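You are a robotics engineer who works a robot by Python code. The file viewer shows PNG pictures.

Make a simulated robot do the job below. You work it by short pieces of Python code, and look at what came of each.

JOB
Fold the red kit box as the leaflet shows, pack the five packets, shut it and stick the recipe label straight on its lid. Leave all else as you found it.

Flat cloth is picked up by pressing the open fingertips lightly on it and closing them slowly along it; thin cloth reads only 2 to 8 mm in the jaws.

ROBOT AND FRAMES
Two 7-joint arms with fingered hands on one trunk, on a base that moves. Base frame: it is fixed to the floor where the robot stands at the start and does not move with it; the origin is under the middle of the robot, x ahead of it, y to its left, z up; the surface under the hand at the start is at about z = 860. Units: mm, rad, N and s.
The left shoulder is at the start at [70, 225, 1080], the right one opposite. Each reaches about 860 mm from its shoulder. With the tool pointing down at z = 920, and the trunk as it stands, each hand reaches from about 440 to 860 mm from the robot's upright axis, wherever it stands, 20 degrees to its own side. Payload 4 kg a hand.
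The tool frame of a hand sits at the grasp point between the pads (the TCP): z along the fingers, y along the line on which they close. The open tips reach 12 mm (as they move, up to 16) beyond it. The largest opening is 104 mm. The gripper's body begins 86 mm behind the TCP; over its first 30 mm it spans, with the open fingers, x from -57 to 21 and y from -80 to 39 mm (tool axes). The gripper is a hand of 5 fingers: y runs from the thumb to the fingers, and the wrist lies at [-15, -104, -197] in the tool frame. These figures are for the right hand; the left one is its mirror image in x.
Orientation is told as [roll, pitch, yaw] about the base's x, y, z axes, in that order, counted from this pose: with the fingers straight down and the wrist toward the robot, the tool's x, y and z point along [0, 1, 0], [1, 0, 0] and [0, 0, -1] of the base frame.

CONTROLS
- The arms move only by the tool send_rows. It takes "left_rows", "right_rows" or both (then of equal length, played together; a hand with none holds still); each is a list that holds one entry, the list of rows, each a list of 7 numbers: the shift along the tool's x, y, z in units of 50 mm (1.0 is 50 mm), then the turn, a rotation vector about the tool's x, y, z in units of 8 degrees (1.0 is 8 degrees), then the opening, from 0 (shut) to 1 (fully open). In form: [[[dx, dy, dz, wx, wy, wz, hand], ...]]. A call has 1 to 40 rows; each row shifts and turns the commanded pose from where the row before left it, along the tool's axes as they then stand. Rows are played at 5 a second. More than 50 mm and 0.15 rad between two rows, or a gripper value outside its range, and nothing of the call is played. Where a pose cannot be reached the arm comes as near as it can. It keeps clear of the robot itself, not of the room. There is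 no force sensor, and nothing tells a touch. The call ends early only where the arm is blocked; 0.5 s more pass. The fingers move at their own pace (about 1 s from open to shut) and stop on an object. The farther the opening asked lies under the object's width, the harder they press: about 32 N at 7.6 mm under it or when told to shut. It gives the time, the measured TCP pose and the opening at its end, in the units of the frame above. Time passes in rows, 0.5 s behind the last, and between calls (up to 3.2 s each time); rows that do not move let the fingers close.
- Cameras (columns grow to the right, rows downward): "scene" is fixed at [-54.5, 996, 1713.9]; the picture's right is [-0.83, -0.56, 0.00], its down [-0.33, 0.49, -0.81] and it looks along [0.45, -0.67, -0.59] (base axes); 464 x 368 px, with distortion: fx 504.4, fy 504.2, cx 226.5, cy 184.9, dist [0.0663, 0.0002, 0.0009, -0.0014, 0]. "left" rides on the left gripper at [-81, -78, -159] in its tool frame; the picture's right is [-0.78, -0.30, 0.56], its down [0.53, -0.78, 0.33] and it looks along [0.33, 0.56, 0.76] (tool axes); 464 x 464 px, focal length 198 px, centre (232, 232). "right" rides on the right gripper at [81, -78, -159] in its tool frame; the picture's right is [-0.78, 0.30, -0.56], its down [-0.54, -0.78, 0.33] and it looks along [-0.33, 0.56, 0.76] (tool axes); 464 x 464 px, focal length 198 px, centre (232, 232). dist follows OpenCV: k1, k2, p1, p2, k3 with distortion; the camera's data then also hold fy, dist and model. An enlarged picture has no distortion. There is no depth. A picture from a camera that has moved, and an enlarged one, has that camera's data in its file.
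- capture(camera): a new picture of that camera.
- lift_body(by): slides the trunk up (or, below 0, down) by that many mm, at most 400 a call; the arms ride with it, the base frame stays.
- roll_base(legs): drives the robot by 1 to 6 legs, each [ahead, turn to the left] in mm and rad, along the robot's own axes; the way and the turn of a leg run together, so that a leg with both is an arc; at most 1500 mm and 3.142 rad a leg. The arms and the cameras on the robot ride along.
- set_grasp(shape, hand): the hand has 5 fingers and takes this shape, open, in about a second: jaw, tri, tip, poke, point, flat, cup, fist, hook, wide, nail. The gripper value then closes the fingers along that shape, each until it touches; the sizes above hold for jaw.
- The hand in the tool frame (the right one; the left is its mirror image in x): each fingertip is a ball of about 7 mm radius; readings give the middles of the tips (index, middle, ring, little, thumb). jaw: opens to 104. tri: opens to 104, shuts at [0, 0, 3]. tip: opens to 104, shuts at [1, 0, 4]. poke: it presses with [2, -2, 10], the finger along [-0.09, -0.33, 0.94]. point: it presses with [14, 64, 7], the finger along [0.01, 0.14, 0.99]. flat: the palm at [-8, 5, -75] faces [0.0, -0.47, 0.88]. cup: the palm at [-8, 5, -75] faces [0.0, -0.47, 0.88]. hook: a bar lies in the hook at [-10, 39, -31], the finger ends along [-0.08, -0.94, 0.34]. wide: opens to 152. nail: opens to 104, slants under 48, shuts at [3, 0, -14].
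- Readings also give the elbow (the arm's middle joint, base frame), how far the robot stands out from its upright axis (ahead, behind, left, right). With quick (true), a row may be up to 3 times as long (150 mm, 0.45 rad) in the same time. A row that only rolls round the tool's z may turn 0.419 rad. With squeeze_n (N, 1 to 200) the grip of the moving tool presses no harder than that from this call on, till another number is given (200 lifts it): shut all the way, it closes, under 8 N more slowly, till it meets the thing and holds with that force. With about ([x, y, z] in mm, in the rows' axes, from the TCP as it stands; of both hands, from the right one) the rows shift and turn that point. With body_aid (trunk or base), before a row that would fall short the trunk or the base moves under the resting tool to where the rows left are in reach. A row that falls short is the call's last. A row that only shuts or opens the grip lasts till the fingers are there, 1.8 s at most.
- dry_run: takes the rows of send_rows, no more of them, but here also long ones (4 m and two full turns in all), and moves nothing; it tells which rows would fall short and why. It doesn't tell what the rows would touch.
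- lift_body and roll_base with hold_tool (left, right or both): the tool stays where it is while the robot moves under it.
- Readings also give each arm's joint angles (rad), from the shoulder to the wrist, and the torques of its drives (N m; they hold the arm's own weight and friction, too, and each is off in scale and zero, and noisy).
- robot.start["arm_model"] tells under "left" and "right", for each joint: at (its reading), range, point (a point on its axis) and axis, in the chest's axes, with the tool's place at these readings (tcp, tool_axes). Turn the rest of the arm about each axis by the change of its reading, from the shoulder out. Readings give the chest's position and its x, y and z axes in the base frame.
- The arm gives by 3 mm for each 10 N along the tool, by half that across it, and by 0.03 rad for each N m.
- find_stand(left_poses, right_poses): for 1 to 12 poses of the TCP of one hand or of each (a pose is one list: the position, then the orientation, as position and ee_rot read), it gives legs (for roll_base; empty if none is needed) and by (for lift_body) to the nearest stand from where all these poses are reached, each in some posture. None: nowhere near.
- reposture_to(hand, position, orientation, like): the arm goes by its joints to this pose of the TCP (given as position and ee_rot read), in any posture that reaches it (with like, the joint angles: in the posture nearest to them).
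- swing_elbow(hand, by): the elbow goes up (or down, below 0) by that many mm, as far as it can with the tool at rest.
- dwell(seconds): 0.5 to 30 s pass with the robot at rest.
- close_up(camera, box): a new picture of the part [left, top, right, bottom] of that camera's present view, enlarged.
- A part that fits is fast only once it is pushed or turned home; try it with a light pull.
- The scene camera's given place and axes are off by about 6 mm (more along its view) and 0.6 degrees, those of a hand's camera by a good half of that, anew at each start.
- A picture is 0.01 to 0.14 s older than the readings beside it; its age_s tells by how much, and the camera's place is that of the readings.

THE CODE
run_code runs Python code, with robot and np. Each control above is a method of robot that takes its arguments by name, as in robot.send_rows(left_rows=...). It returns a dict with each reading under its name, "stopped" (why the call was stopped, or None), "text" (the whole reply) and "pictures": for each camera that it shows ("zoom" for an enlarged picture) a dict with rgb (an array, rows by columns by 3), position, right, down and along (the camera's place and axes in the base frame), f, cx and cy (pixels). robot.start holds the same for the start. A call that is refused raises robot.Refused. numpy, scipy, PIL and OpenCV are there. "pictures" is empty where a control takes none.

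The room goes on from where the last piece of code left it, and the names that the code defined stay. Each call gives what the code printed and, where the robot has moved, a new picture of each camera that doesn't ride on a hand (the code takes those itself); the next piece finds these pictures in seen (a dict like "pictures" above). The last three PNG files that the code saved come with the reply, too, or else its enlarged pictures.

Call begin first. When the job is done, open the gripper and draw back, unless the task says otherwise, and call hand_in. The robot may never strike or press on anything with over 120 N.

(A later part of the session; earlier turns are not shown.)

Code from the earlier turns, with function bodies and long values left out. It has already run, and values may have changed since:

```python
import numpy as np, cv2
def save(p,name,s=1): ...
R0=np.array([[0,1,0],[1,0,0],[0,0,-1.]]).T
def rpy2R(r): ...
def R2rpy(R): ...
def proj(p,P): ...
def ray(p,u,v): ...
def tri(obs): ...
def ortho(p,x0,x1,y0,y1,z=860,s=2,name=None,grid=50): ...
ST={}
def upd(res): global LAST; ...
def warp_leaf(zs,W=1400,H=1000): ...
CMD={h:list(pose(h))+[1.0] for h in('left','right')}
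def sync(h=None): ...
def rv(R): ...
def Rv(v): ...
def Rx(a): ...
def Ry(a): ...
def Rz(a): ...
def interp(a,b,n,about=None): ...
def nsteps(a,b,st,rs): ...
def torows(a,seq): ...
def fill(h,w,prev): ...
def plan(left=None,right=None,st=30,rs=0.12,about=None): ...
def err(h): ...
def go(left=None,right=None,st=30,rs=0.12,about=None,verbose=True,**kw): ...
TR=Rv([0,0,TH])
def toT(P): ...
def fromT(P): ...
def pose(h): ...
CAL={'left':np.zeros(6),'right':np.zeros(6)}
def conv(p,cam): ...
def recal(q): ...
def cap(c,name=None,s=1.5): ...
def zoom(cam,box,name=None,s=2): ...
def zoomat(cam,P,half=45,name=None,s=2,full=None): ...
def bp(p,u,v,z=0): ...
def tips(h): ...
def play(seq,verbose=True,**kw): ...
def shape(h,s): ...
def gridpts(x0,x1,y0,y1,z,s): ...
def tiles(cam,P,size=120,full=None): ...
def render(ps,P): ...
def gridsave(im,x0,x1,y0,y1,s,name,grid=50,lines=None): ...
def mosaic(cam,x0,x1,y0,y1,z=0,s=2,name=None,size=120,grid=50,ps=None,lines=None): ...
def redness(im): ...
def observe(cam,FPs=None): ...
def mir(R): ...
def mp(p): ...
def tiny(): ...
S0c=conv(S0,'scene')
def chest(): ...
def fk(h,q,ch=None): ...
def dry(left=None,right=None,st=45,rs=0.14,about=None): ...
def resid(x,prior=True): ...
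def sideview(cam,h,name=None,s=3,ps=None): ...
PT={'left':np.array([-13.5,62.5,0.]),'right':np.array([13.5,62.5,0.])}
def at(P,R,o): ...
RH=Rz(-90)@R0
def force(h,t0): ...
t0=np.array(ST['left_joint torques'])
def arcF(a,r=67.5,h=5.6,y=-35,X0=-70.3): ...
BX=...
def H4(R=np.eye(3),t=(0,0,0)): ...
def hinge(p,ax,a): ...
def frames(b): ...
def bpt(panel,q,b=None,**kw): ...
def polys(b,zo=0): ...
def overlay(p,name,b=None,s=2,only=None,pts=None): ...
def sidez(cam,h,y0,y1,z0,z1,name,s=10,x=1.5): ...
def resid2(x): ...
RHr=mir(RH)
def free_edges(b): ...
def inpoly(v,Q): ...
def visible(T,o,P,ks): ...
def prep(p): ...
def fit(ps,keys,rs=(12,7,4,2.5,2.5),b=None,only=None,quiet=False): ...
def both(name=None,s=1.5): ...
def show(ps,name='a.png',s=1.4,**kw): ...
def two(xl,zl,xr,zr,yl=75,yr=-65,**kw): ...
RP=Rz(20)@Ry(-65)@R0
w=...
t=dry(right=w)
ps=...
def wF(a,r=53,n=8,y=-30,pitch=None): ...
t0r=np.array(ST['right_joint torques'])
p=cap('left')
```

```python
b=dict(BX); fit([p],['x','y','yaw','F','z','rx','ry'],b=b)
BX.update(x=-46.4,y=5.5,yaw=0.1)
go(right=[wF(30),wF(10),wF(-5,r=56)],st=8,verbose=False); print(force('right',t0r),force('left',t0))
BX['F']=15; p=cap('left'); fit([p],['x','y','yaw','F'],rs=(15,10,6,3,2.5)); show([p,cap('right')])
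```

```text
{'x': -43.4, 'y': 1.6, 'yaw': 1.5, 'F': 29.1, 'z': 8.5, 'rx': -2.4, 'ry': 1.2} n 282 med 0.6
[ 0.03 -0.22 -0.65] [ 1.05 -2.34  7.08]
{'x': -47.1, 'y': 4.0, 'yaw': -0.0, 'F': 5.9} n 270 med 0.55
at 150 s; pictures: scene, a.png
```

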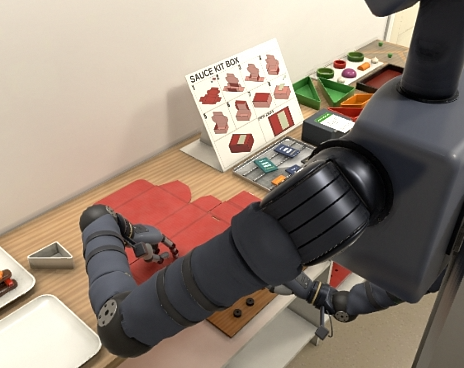

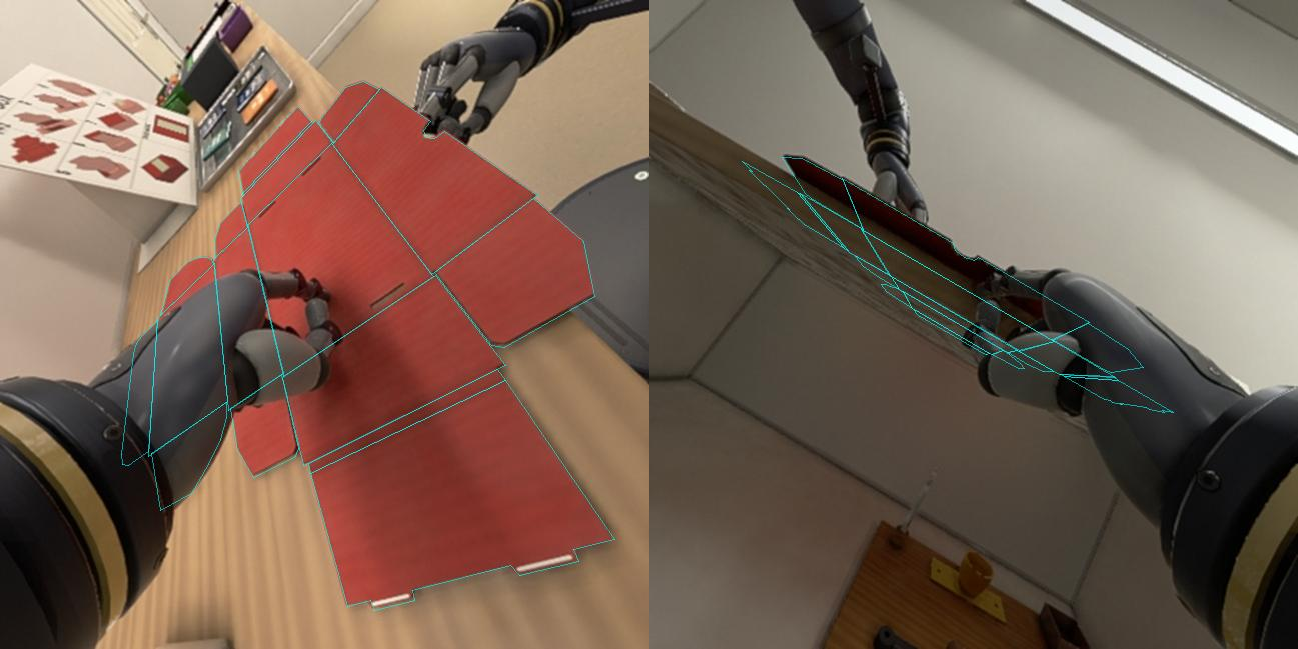

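```python
RH2=Rz(-90)@Ry(-12)@R0; RH2r=mir(RH2)
def pl(P,R=None): R=RH2 if R is None else R; return (at(P,R,PT['left']),R)
def pr(P,R=None): R=RH2r if R is None else R; return (at(P,R,PT['right']),R)
BX.update(x=-47,y=5,yaw=0)
go(left=[pl((-42,75,25),RH),pl((-70,-10,25)),pl((-70,-10,12))],st=20,verbose=False); t0=np.array(ST['left_joint torques'])
for z in (5,1,-3):
    go(left=[pl((-70,-10,z))],st=4,verbose=False); print(z,force('left',t0),ST['left_fingertips'][0],tips('left')[0])
for a in (15,30,45,60,75,90):
    go(right=[wF(a-7,y=-26),wF(a,y=-26)],st=6,verbose=False); print(a,err('right')[0],force('right',t0r),force('left',t0))
BX['F']=88; p=cap('left'); fit([p],['x','y','yaw','F'],rs=(15,10,6,3,2.5)); show([p,cap('right')])
```

```text
5 [-0.98  0.81  1.82] [-14.0, 62.7, 0.2] [-68.86 -10.13   8.09]
1 [-0.77  0.1   4.3 ] [-14.0, 63.6, -1.4] [-69.81  -9.86   8.45]
-3 [-1.03  3.13  9.9 ] [-14.0, 65.2, -1.5] [-69.19 -11.03   8.84]
15 [-0.11 -0.01 -0.55] [ 1.69  0.82 -3.61] [-2.29  2.77 10.82]
30 [-0.51  0.49  0.07] [-1.34 -0.61 -5.25] [-2.12  0.07 11.85]
45 [-1.12  0.19 -1.22] [ 0.53 -0.91 -7.52] [-1.    0.67 14.31]
60 [-0.26 -0.05  0.41] [ 0.4  -0.62 -5.89] [ 0.45 -0.44  9.65]
75 [ 0.21  0.33 -0.02] [ 0.44  1.16 -3.98] [ 1.42  0.28 11.05]
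90 [-0.1   1.28  2.28] [ 0.21  1.61 -2.58] [ 2.62 -1.33  9.17]
{'x': -47.3, 'y': 3.2, 'yaw': -0.3, 'F': 90.1} n 190 med 0.37
at 162 s; pictures: scene, a.png
```

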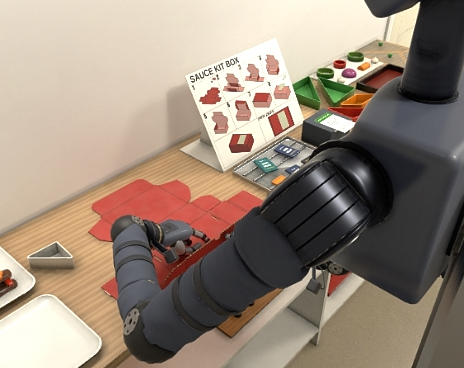

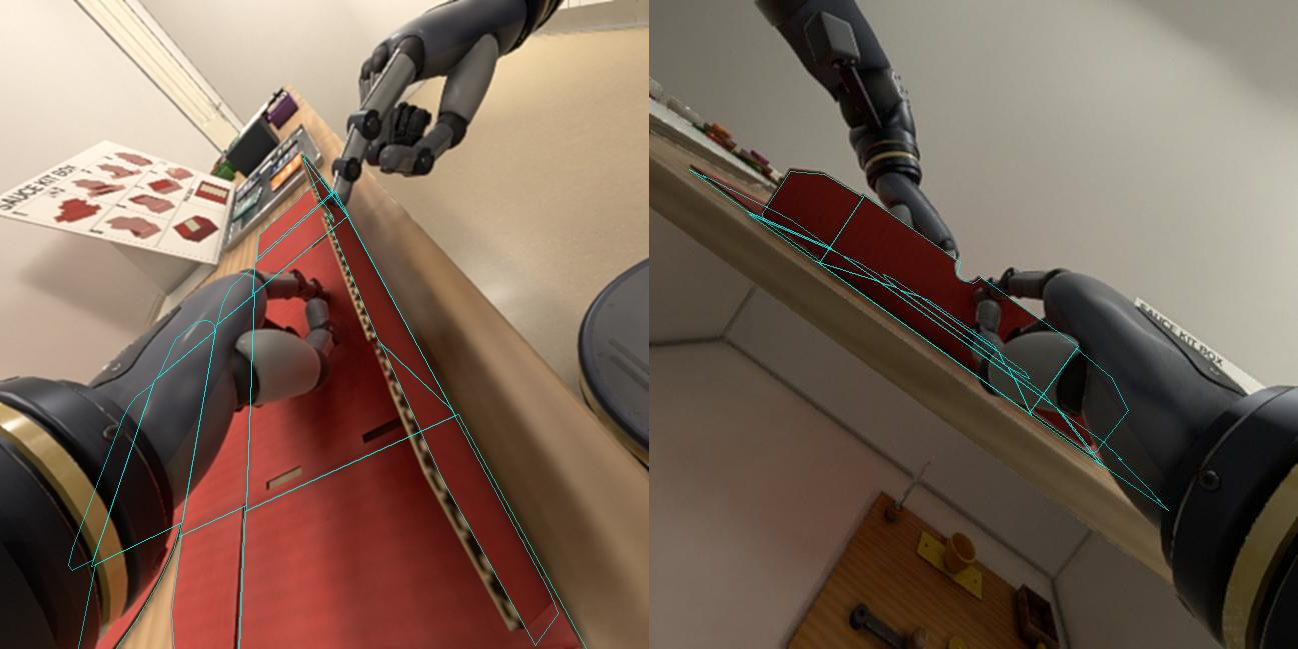

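```python
go(right=[wF(75,y=-26),wF(60,y=-26),wF(48,y=-26)],st=8,verbose=False)
BX['F']=68; ps=both(); fit(ps,['F'],rs=(15,10,6,3,2.5),only=['F','eFL','eFR'])
upd(robot.dwell(seconds=5)); ps=both(); fit(ps,['F'],rs=(6,3,2.5),only=['F','eFL','eFR'])
go(right=[wF(a,y=-26) for a in (60,75,90,100,106,112)],st=6,verbose=False); print(force('right',t0r),force('left',t0))
BX['F']=112; ps=both(); fit(ps,['F'],rs=(10,6,3,2.5),only=['F','eFL','eFR']); show(ps)
go(right=[wF(a,y=-26) for a in (100,85,70)],st=8,verbose=False)
BX['F']=88; ps=both(); fit(ps,['F'],rs=(15,10,6,3,2.5),only=['F','eFL','eFR']); 
```

```text
{'F': 58.2} n 140 med 0.6
{'F': 59.3} n 135 med 0.99
[-1.3   1.34 -3.95] [ 0.25 -0.07 12.08]
{'F': 112.0} n 188 med 0.67
{'F': 75.2} n 156 med 0.4
at 173 s; pictures: scene, a.png
```

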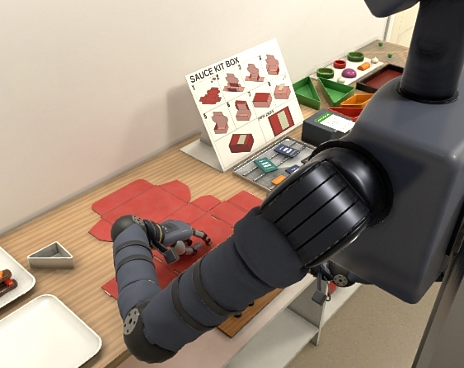

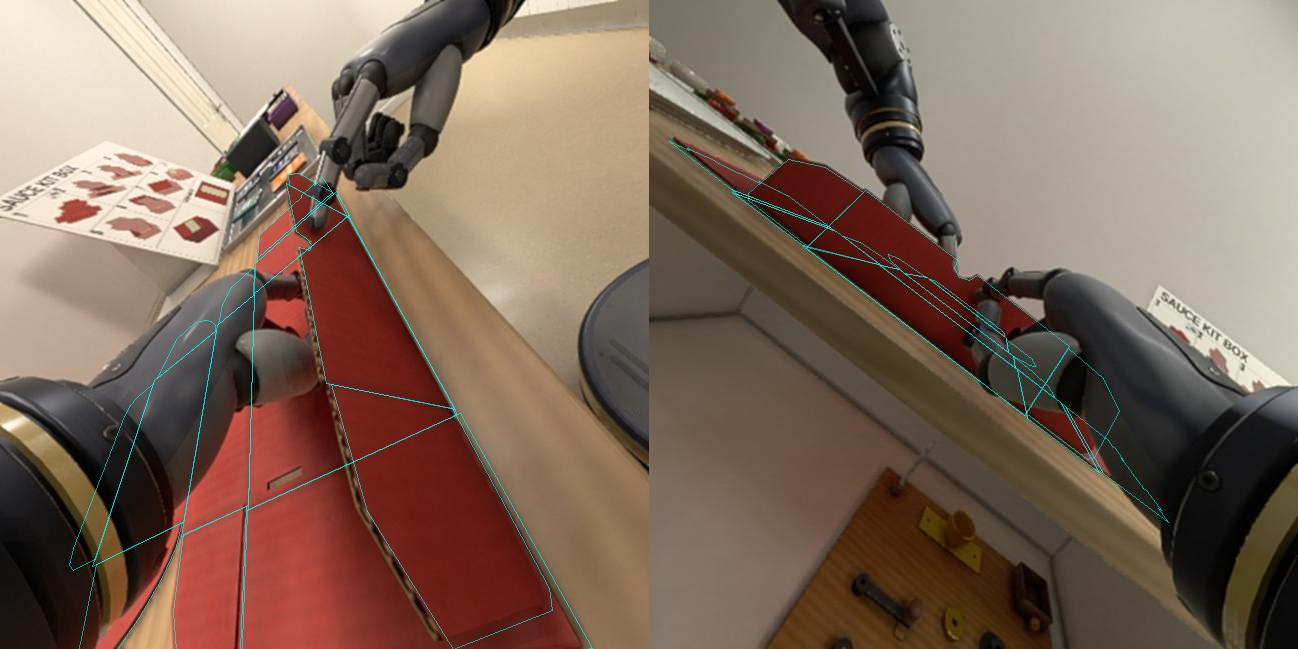

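```python
go(left=[pl((-70,-10,22)),pl((-30,-10,22)),pl((-30,-10,10)),pl((-30,-10,-3))],st=8,verbose=False)
go(right=[wF(a,y=-26) for a in (80,90,100,110,118,123,127)],st=6,verbose=False); print(force('right',t0r),force('left',t0))
BX['F']=126; ps=both(); fit(ps,['F','x','yaw'],rs=(10,6,3,2.5)); show(ps)
upd(robot.dwell(seconds=3))
go(right=[wF(a,y=-26) for a in (115,100,85,72)],st=8,verbose=False)
BX['F']=88; ps=both(); fit(ps,['F','x','yaw'],rs=(15,10,6,3,2.5)); 
```

```text
[-3.79 -0.1  -1.55] [-2.16  2.15  9.74]
{'F': 123.1, 'x': -44.8, 'yaw': -0.2} n 325 med 0.42
{'F': 94.1, 'x': -45.5, 'yaw': -0.3} n 313 med 0.66
at 184 s; pictures: scene, a.png
```

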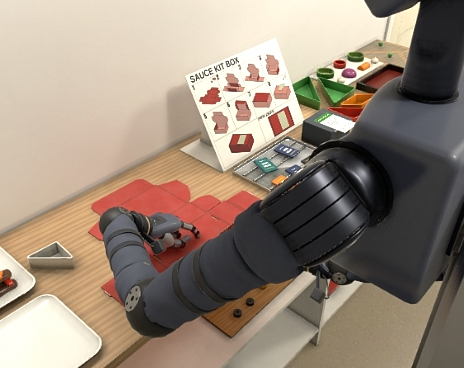

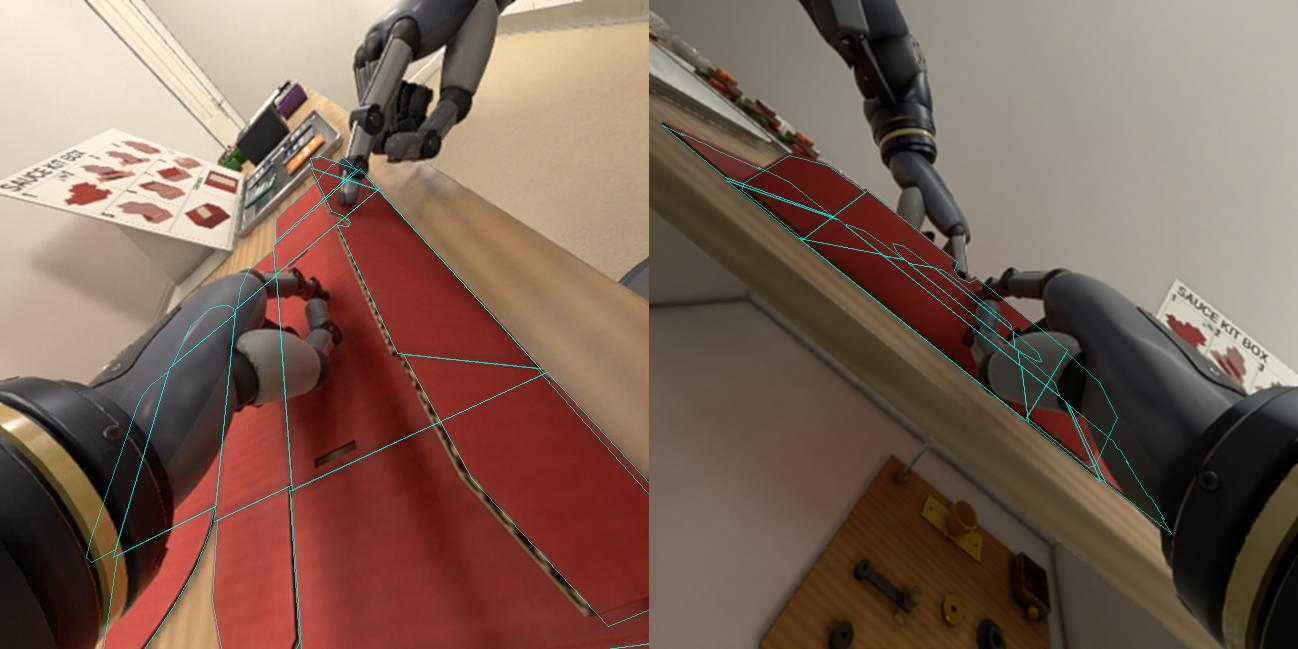

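```python
RQ=Rz(10)@Ry(-25)@R0
go(left=[pl((-30,-10,30)),pl((-20,120,140)),pl((-20,200,170))],right=[(CMD['right'][0]+[-20,0,10],),(np.array([-200,-40,120.]),RQ),(np.array([-130,-20,150.]),R0)],st=30,rs=0.14)
ps=both(); fit(ps,['F','x','y','yaw']); 
shape('left','jaw'); shape('right','jaw')
RUP=np.array([[-1,0,0],[0,0,-1],[0,-1,0.]]).T
def RS(roll,down=0,yaw=0): return Rz(yaw)@Ry(-roll)@RUP@Rx(-down)
print(RS(0,20)[:,2])
r=upd(robot.lift_body(by=-120,hold_tool='both')); print(r['stopped'],toT(ST['chest position']),err('left'),err('right'))
w=[((-20,200,200),RS(90,30)),((60,200,150),RS(30)),((110,190,110),RS(20)),((110,95,110),RS(20))]
print(dry(left=w)); print(ST['left_joint angles'],ST['right_joint angles'])
show(ps)
```

```text
left [ -4.4 261.6 158.7] err [2.1 0.5 1.7] [ 0.  -0.1  0.1] w 0.0
right [-129.4  -20.1  149.7] err [ 0.6 -0.1 -0.3] [-0.1 -0.1 -0.3] w 96.1
{'F': 94.8, 'x': -48.0, 'y': 8.6, 'yaw': -0.6} n 569 med 0.75
left jaw 97.3 [[-5.9, 57.9, 3.3], [10.4, 54.7, 5.2], [26.2, 53.3, 1.9], [43.1, 45.8, -14.1], [-0.7, -53.8, 2.9]] None
right jaw 93.9 [[5.6, 58.0, 2.7], [-10.9, 51.0, 4.1], [-29.1, 52.3, 1.1], [-43.2, 44.8, -14.5], [1.0, -54.5, 3.1]] None
[ 0.   -0.94 -0.34]
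None [-545.42    3.48  419.2 ] (array([1.42, 0.42, 2.69]), array([ 0.03, -0.11,  0.22])) (array([ 0.59,  0.19, -0.6 ]), array([-0.11, -0.11, -0.25]))
ok
[0.846, 0.824, -0.635, 1.354, 1.847, -1.529, -1.251] [0.276, -0.096, -0.684, 2.244, 2.805, 1.988, -2.651]
at 192 s; pictures: scene, a.png
```

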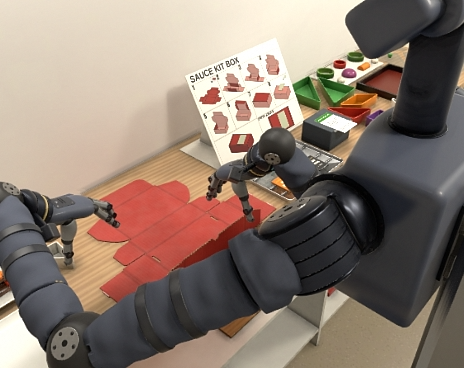

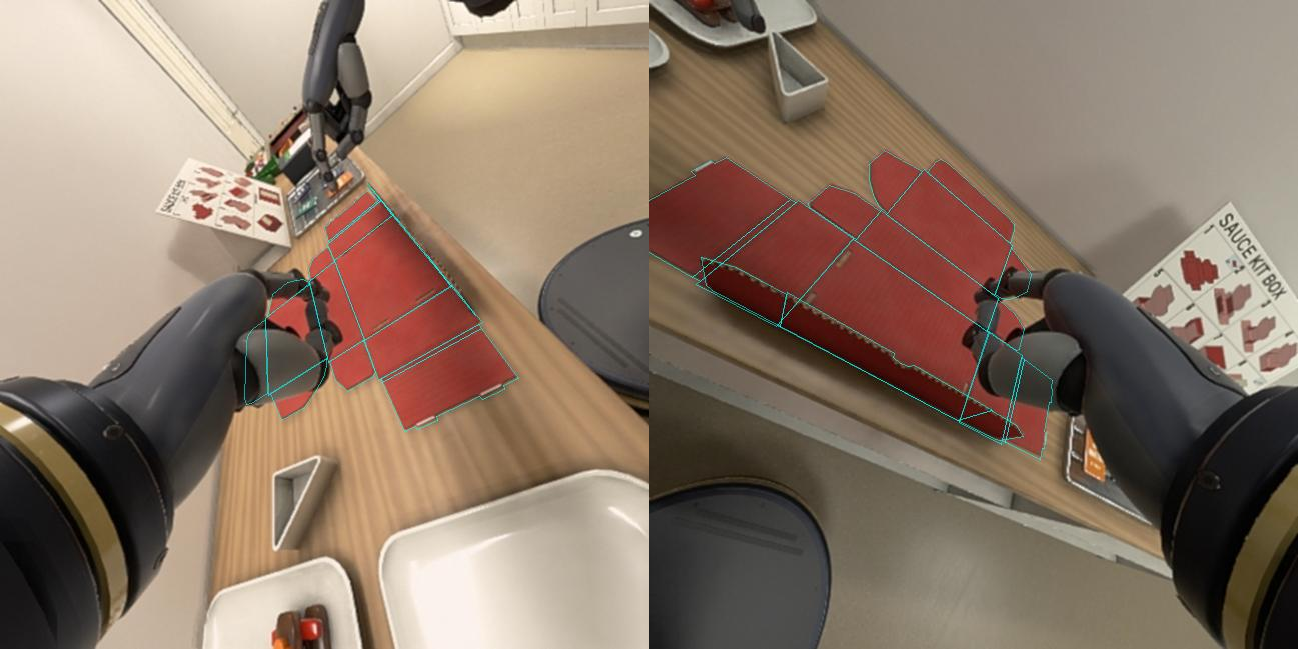

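```python
def repost(h,P,R,like):
    try:
        r=upd(robot.reposture_to(hand=h,position=fromT(P).tolist(),orientation=R2rpy(TR@R).tolist(),like=list(like)))
        CMD[h][0]=np.array(P,float); CMD[h][1]=R; print(h,'repost',r['stopped'],ST[h+'_joint angles'],*err(h)); return True
    except robot.Refused as e: print('refused',e); return False
w=[((-90,-80,270),Ry(-15)@R0)]
print(dry(right=w))
go(left=[((-20,300,220),)],verbose=False)
if dry(right=w)=='ok': go(right=w)
repost('right',(-90,-80,270),Ry(-10)@R0,[1.3,0.9,-1.0,2.1,1.1,-1.6,1.1])
print(toT(ST['chest position'])); tiny()
```

```text
right hand would fall short: row 2, 3, 4 (row 2: the arm would meet the robot's body; short by 35.0 mm and 0.07 rad; another posture of the arm reaches the last pose; with body_aid the robot looks for a place from which the rows are in reach)
right repost None [1.337, 0.593, -1.222, 2.361, 0.724, -1.89, 1.466] [ 1.7  -0.98  0.3 ] [ 0.06 -0.2  -0.13]
[-544.74    3.67  415.5 ]
at 200 s; pictures: scene, t.png
```

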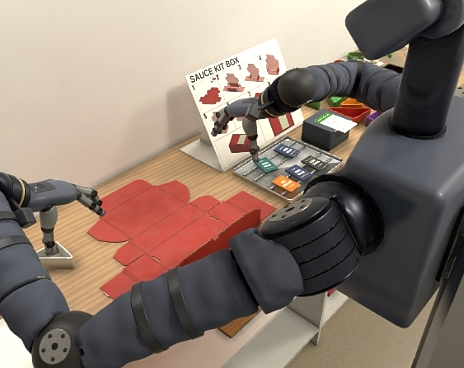

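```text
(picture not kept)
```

```python
RG=Rz(BX['yaw'])@Ry(4)@R0
Pg=bpt('F',(-66.7-44,5,0)); print(Pg)
def rotw(P,R,c,axis,a):
    Q=Rv(np.asarray(axis,float)*np.radians(a)); return (c+Q@(P-c),Q@R)
cF=bpt('base',(-66.7,0,0)); yb=frames(BX)['base'][:3,1]
w=[(Pg+[0,0,70],RG,0.5),(Pg,RG,0.5)]
print(dry(right=w+[rotw(Pg,RG,cF,yb,-a) for a in (15,35)]))
go(right=w,st=25)
ps=both(); fit(ps,['F','x','y','yaw']); show(ps)
```

```text
[-111.04   14.27   43.65]
ok
right [-111.1   14.5   42.5] err [-0.1  0.3 -1.1] [0.  0.  0.1] w 51.3
{'F': 93.8, 'x': -48.0, 'y': 8.9, 'yaw': -0.3} n 475 med 0.71
at 203 s; pictures: scene, a.png
```

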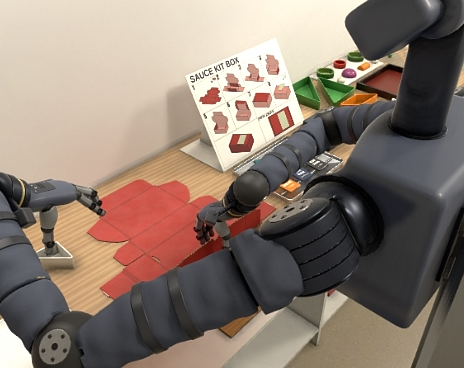

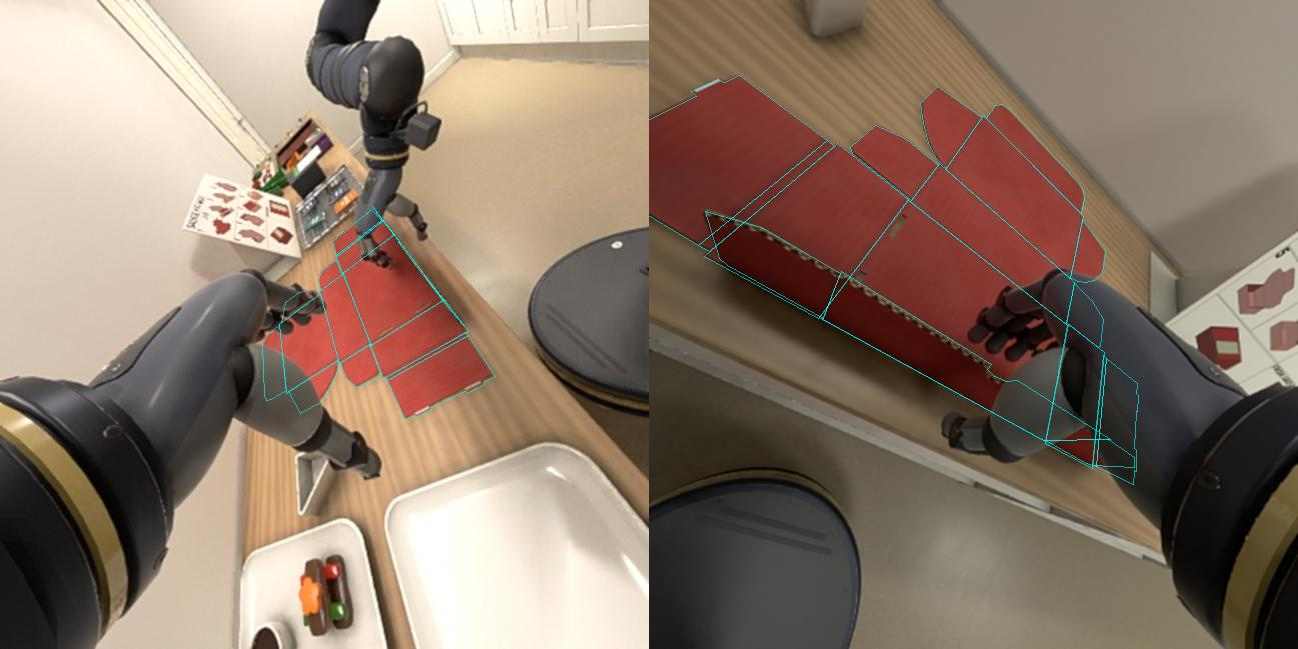

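```python
def grip(h,v,**kw): return play({h:[[CMD[h][0],CMD[h][1],v]]},**kw)
grip('right',0.15); grip('right',0.0,squeeze_n=25); print(ST['right_fingertips'])
def tiltw(a,lift=0):
    P,R=rotw(Pg,RG,cF,yb,-a); return (P+[0,0,lift],R)
go(right=[tiltw(a,min(a,10)*0.3) for a in (5,10,20,30,36)],rs=0.05)
BX.update(ry=-25,z=30,x=-54); ps=both(); fit(ps,['ry','z','x','F','B','rx','yaw','y'],rs=(25,15,10,6,3,2.5)); show(ps)
```

```text
right [-111.1   14.5   42.7] err [-0.1  0.3 -0.9] [0.  0.  0.1] w 17.4
right [-111.1   14.6   42.7] err [-0.1  0.4 -0.9] [ 0.1 -0.1  0.4] w 0.1
[[2.4, 6.0, 2.6], [-12.3, 4.2, 3.2], [-28.1, 3.0, 0.0], [-42.8, 3.4, -12.0], [-0.6, -7.5, 1.6]]
right [-137.1   14.7   40.3] err [ 0.4  0.1 -0.1] [-0.2  0.1  0. ] w 0.1
{'ry': -38.9, 'z': 33.5, 'x': -62.9, 'F': 111.4, 'B': -45.9, 'rx': 5.4, 'yaw': -4.3, 'y': 7.9} n 300 med 0.95
at 209 s; pictures: scene, a.png
```

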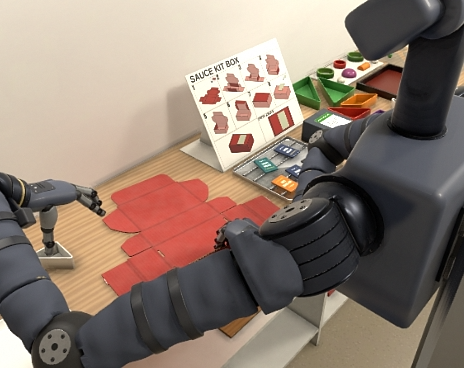

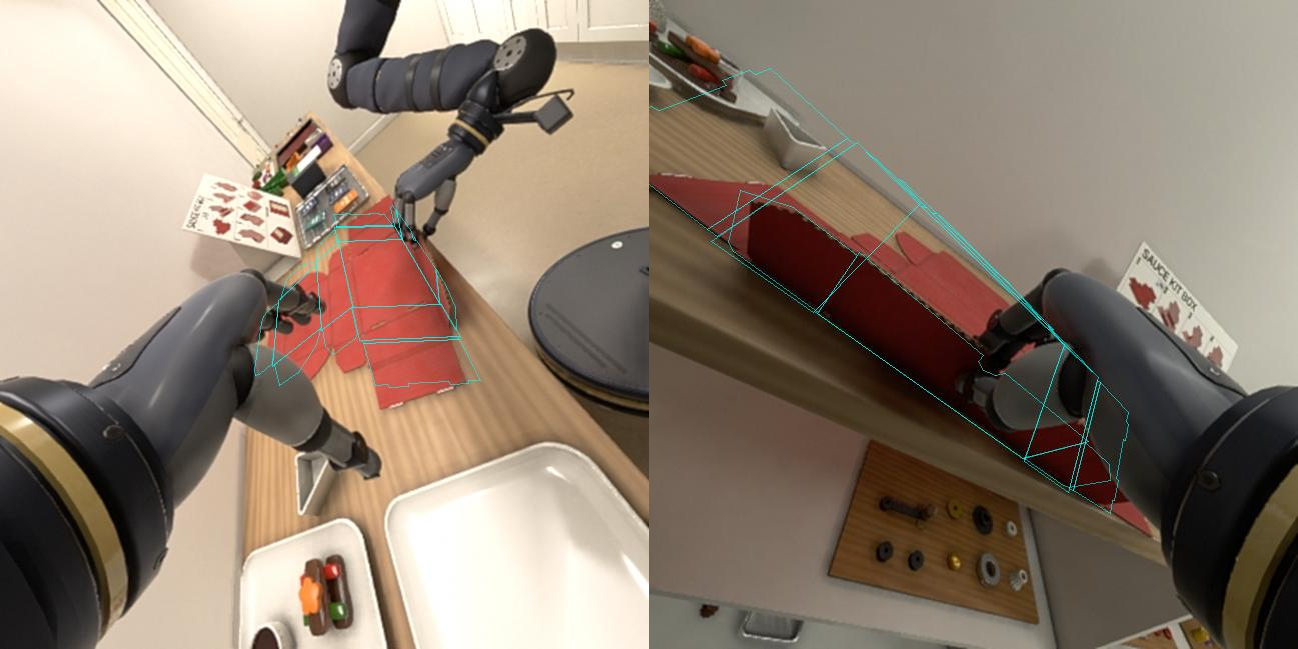

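```python
def score(ps,b):
    s=0
    for p in ps:
        prep(p); m=np.zeros(p['red'].shape,np.uint8)
        for k,P in polys(b).items():
            uv=proj(p,P)
            if uv.min()>-5000: cv2.fillPoly(m,[np.round((uv-.5)*8).astype(np.int32)],1,shift=3)
        f=p['rgb'].astype(float); red=p['red']>0.6
        bg=(p['red']<0.3)&(f[...,0]>90)&(f[...,0]>f[...,2]*1.15)
        s+=(red&(m==0)).sum()+(bg&(m==1)).sum()
    return s
from scipy.optimize import minimize
def coarse(ps,keys,b=None,step=10):
    b=BX if b is None else b; x0=np.array([b[k] for k in keys],float)
    r=minimize(lambda x:score(ps,dict(b,**dict(zip(keys,x)))),x0,method='Nelder-Mead',options=dict(initial_simplex=np.vstack([x0,x0+np.eye(len(keys))*step]),maxfev=120*len(keys),xatol=0.3,fatol=3))
    for k,v in zip(keys,r.x): b[k]=float(v)
    print('coarse',{k:round(b[k],1) for k in keys},r.fun)
BX.update(ry=-3,z=5,x=-60,F=75,B=-3,rx=0,yaw=0,y=9)
K=['ry','z','x','F','B','rx','yaw','y']
coarse(ps,K,step=5); fit(ps,K,rs=(6,3,2.5)); show([zoom('left',[200,100,380,310]),ps[1]])
```

```text
coarse {'ry': -2.2, 'z': -0.7, 'x': -70.5, 'F': 93.6, 'B': -1.3, 'rx': 0.6, 'yaw': -12.7, 'y': 1.2} 6968.0
{'ry': -2.2, 'z': -0.0, 'x': -63.3, 'F': 82.0, 'B': -2.6, 'rx': 0.7, 'yaw': -10.6, 'y': -2.2} n 395 med 0.78
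at 209 s; pictures: a.png
```

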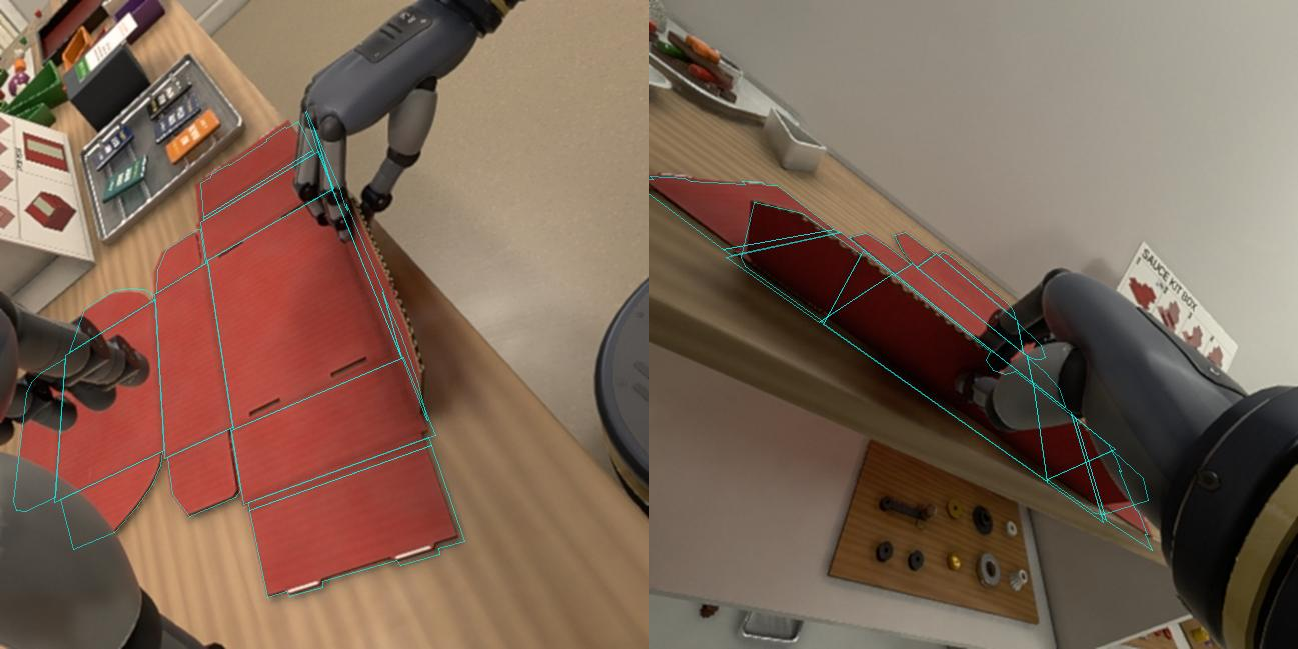

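```python
RG2=Rz(10)@Ry(-25)@R0
go(right=[(np.array([-130,14,45.]),RG2)],rs=0.05,verbose=False)
go(right=[(np.array([-120,14,110.]),RG2),(np.array([-105,14,200.]),Rz(10)@Ry(-30)@R0)],st=10)
BX.update(ry=22,z=130,x=-40,F=90,B=3,rx=0,yaw=0,y=9); ps=both()
coarse(ps,K,step=8); fit(ps,K+['lid','SL','SR'],rs=(8,6,3,2.5)); show(ps)
```

```text
right [-106.3   13.1  200. ] err [-1.3 -0.9  0. ] [-0.2 -0.1  0.1] w 0.1
coarse {'ry': 18.4, 'z': 138.2, 'x': -37.0, 'F': 79.2, 'B': 5.9, 'rx': 2.6, 'yaw': -3.9, 'y': 10.8} 4717.0
{'ry': 19.7, 'z': 140.6, 'x': -37.4, 'F': 72.7, 'B': -0.6, 'rx': 1.9, 'yaw': -3.6, 'y': 10.1, 'lid': 143.1, 'SL': 0.6, 'SR': -0.4} n 362 med 0.85
at 215 s; pictures: scene, a.png
```

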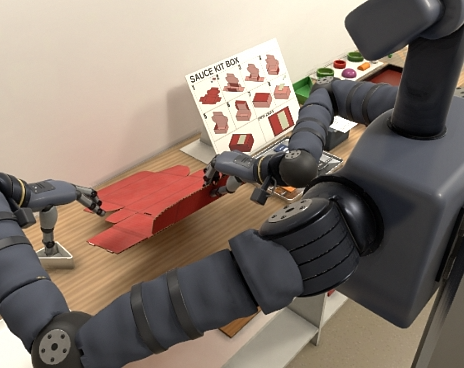

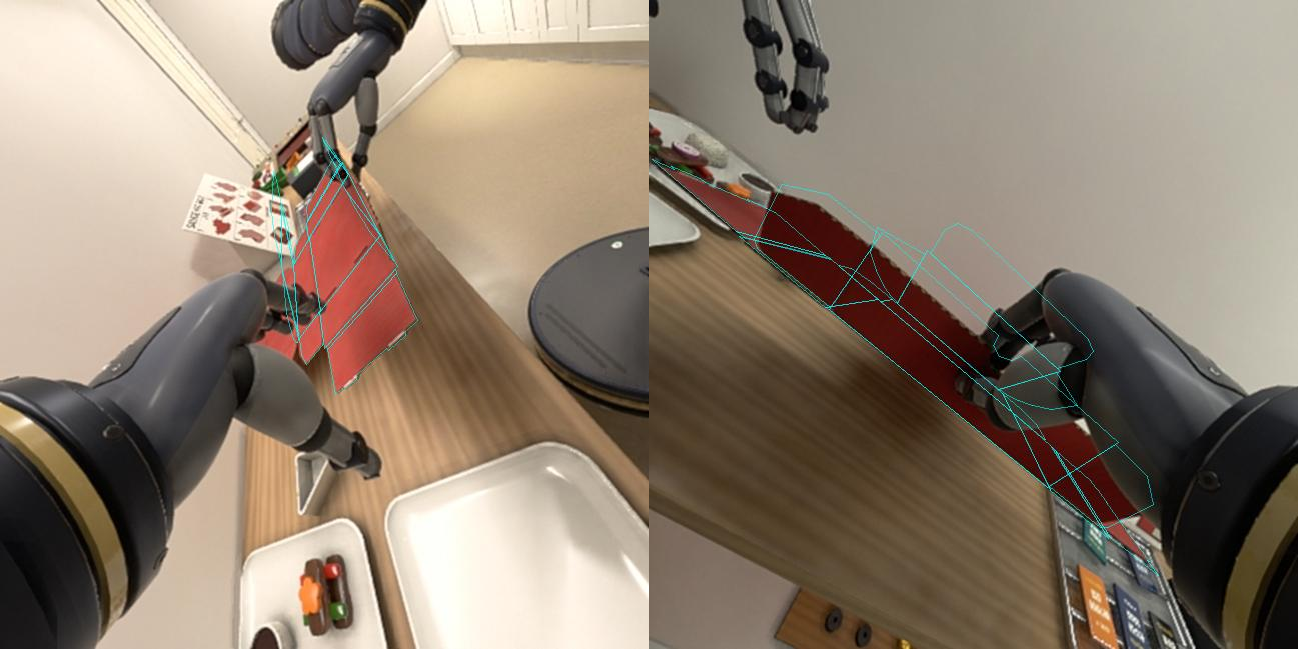

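```python
import inspect
b0=dict(BX); b0.update({k:0 for k in b0}); b0.update(x=-3.1,y=5.2,z=0.3,yaw=-0.75)
bs=dict(b0); fit([S0c],['x','y','yaw'],b=bs,rs=(12,7,4,3))
Q=Rz(b0['yaw']-bs['yaw']); o,M=S0c['raw']
onew=np.array([b0['x'],b0['y'],0])+Q@(o-np.array([bs['x'],bs['y'],0]))
CAL['scene']=np.r_[M.T@(onew-o),rv(M.T@Q@M)]; print(CAL['scene'])
BX.update(lid=3,B=3,F=82,SL=-1,SR=-1)
w=[((-20,330,220),RS(90,30),0.55),((60,260,150),RS(30),0.55),((130,240,85),RS(0,0),0.55)]
print(dry(left=w)); go(left=w,st=30,rs=0.14); print(ST['left_joint angles'],ST['left_fingertips'],toT(ST['left_elbow']))
ps=both()+[cap('scene')]; fit(ps,K+['lid'],rs=(8,6,3,2.5)); show([ps[0],zoom('scene',[60,130,290,290])])
```

```text
{'x': 2.5, 'y': 14.0, 'yaw': -0.4} n 280 med 0.72
[ 4.78 -1.33  1.83  0.    0.    0.  ]
left hand would fall short: row 30 (row 30: the arm is stretched; short by 20.0 mm and 0.105 rad; the last pose is in reach with the trunk moved by -100.0 mm; with body_aid the robot looks for a place from which the rows are in reach)
left [117.4 243.9 101.6] err [-12.6   3.9  16.6] [ 0.  -6.5  0. ] w 57.1
[1.166, 0.417, -1.058, 0.185, 2.077, -1.532, 1.082] [[-6.2, 35.7, 4.5], [10.7, 36.6, 4.4], [27.5, 35.1, 0.2], [43.7, 38.1, -12.2], [0.1, -36.3, 3.4]] [-187.28  346.95  301.3 ]
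{'ry': 20.4, 'z': 134.7, 'x': -30.1, 'F': 58.7, 'B': -0.2, 'rx': 1.9, 'yaw': -1.8, 'y': 10.0, 'lid': 10.4} n 413 med 0.9
at 222 s; pictures: scene, a.png
```

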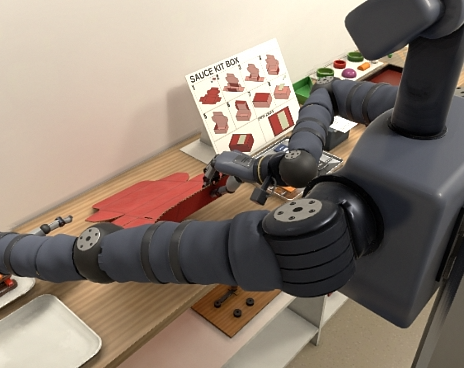

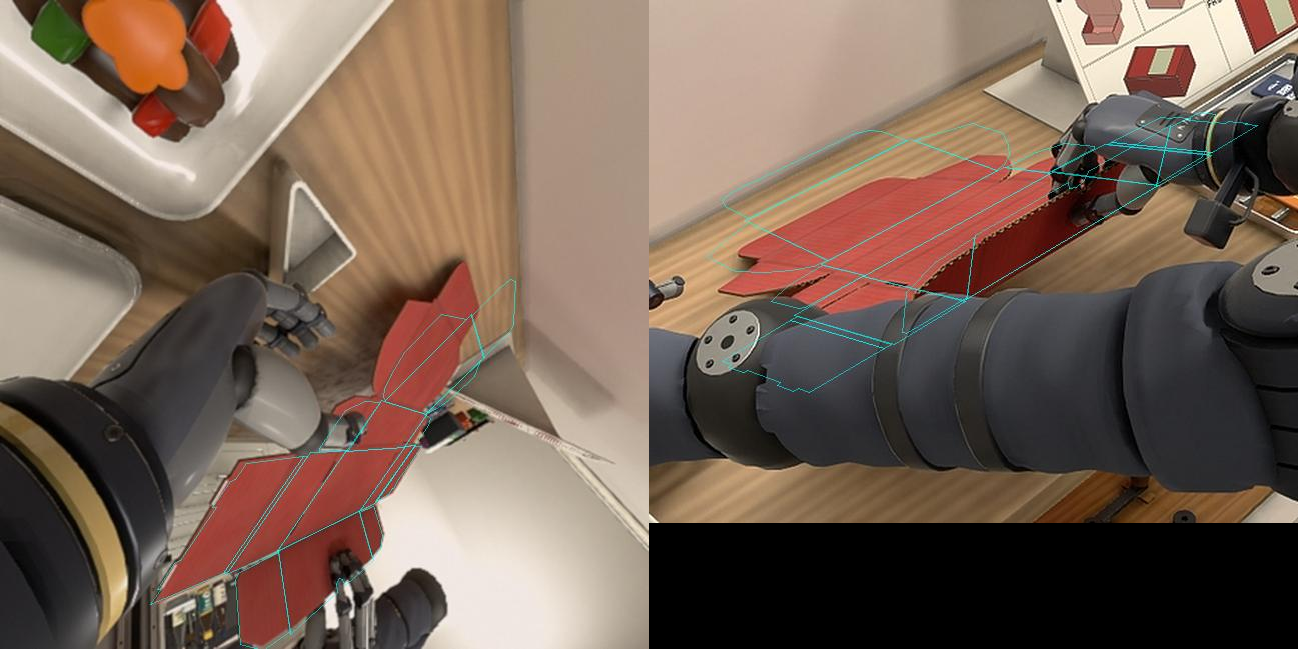

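```python
sync('left')
zs=zoom('scene',[60,130,290,290]); ps=[ps[0],ps[1],zs]
BX.update(ry=28,z=125,x=-45,F=65,B=3,lid=0,tuck=0,rx=0,yaw=0,y=9)
K2=K+['lid']
coarse(ps,K2,step=6); coarse(ps,K2,step=3); fit(ps,K2,rs=(5,3,2.5)); show([ps[0],zs]); print(bpt('tuck',(323,0)))
```

```text
coarse {'ry': 22.9, 'z': 136.2, 'x': -37.0, 'F': 50.8, 'B': -2.2, 'rx': 1.9, 'yaw': -1.5, 'y': 10.4, 'lid': 1.8} 13123.0
coarse {'ry': 23.2, 'z': 132.1, 'x': -31.7, 'F': 51.9, 'B': -1.6, 'rx': 2.3, 'yaw': -1.3, 'y': 10.6, 'lid': 1.7} 12260.0
{'ry': 20.7, 'z': 133.8, 'x': -29.4, 'F': 54.4, 'B': -7.3, 'rx': 2.1, 'yaw': -1.2, 'y': 8.5, 'lid': 4.2} n 668 med 0.65
[265.34   7.2    2.42]
at 222 s; pictures: a.png
```

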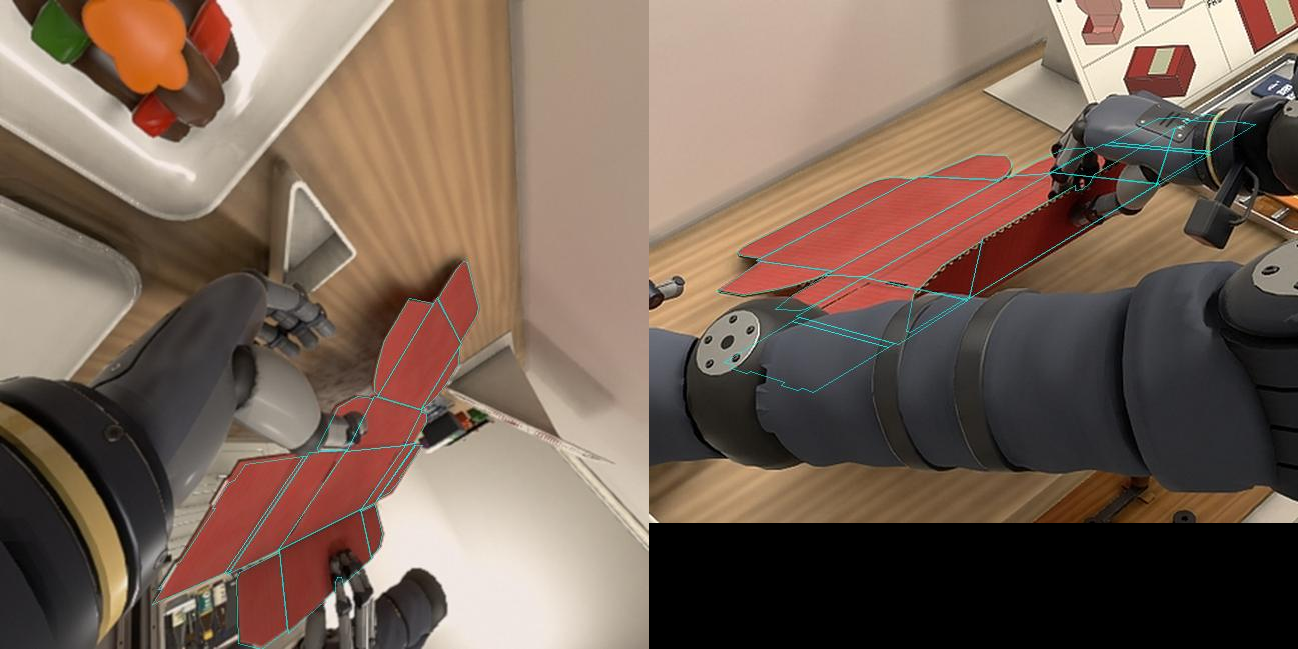

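```python
r=upd(robot.lift_body(by=-100,hold_tool='both')); print(r['stopped'],toT(ST['chest position']),err('left'),err('right'))
print(bpt('lid',(133.5,97)),bpt('lid',(175,97)),bpt('lid',(200,97)))
w=[((102,200,92),RS(-5),0.55),((102,170,82),RS(-5),0.55),((102,98,82),RS(-5),0.55)]
t=dry(left=w); print(t)
if t=='ok':
    go(left=w,st=15); print(ST['left_joint angles'],ST['right_joint angles'])
    ps=both()+[zoom('scene',[60,130,290,290])]; fit(ps,K2,rs=(8,5,3,2.5)); show([ps[0],ps[2]])
```

```text
None [-545.5     2.56  315.8 ] (array([-1.13,  0.15,  0.1 ]), array([0.05, 0.29, 0.  ])) (array([0.66, 0.33, 0.5 ]), array([-0.19, -0.06,  0.12]))
[ 93.94 104.92  82.4 ] [131.92 104.74  65.65] [154.79 104.64  55.57]
ok
left [101.7  99.1  82.3] err [-0.3  1.1  0.3] [0.  0.2 0.3] w 57.0
[1.159, 0.532, -1.126, 0.941, 2.07, -1.335, 1.827] [1.452, 0.34, -1.468, 2.414, 0.353, -1.915, 1.574]
{'ry': 21.7, 'z': 134.1, 'x': -31.5, 'F': 53.6, 'B': -5.0, 'rx': 2.0, 'yaw': -1.8, 'y': 6.8, 'lid': 3.1} n 620 med 0.69
at 227 s; pictures: scene, a.png
```

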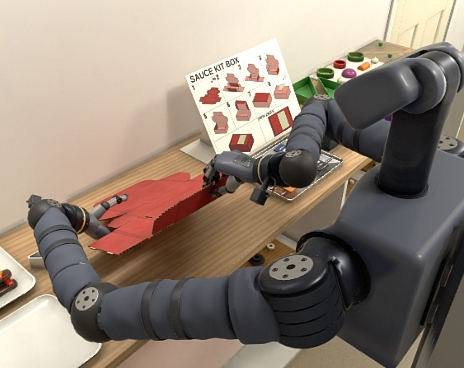

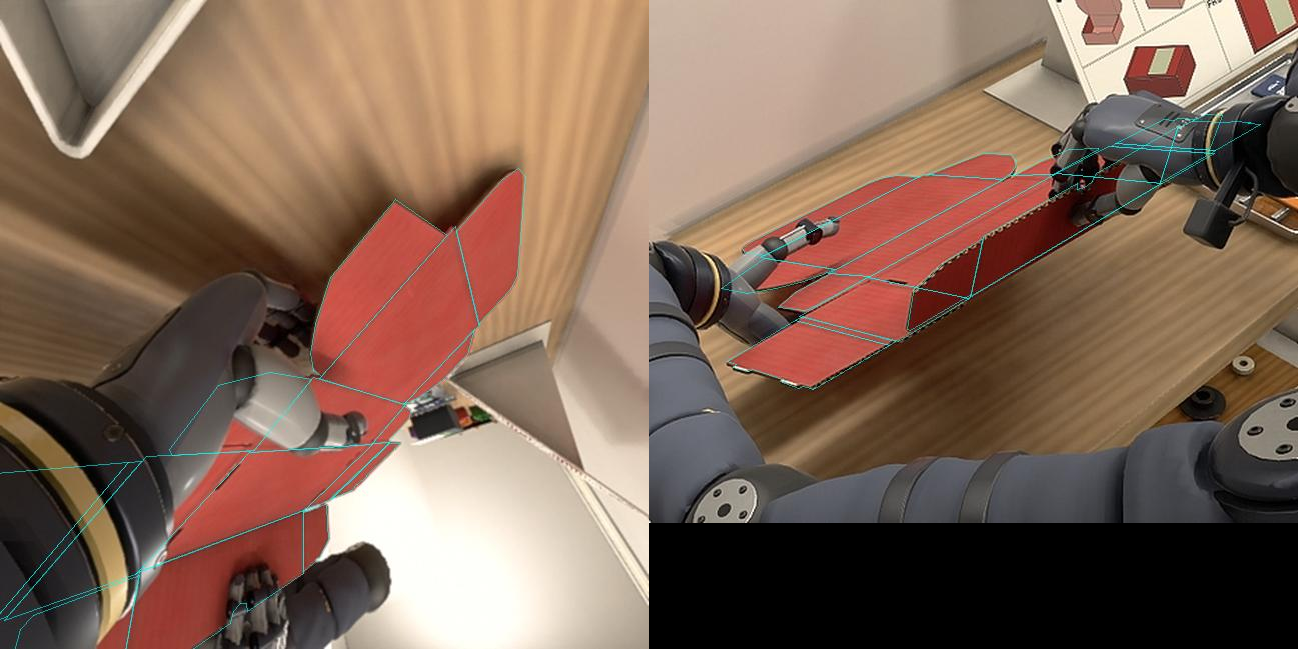

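```python
go(left=[((120,92,100),RS(-5)),((135,92,100),RS(5)),((140,92,95),RS(15))],
   right=[((-110,14,170),Rz(11)@Ry(-25)@R0),((-118,14,100),Rz(11)@Ry(-18)@R0),((-122,14,46),Rz(11)@Ry(-12)@R0)],st=10)
grip('right',0.3,verbose=False)
BX.update(ry=-10,z=12,x=-50,F=85,B=5,lid=0,rx=0,yaw=0,y=8)
ps=both()+[zoom('scene',[60,130,290,290])]; coarse(ps,K2,step=5); fit(ps,K2,rs=(8,5,3,2.5)); show([ps[0],ps[2]])
```

```text
left [139.7  92.4  93.6] err [-0.3  0.4 -1.4] [ 0.1  0.5 -0.1] w 57.0
right [-121.2   14.7   45.3] err [ 0.8  0.7 -0.7] [-0.   0.  -0.2] w 0.1
coarse {'ry': -15.2, 'z': 17.8, 'x': -42.8, 'F': 83.7, 'B': 2.0, 'rx': 1.2, 'yaw': -1.6, 'y': 9.6, 'lid': -3.9} 16668.0
{'ry': -14.6, 'z': 17.7, 'x': -39.9, 'F': 73.5, 'B': -0.2, 'rx': 1.7, 'yaw': -1.3, 'y': 4.7, 'lid': -0.2} n 649 med 0.66
at 233 s; pictures: scene, a.png
```

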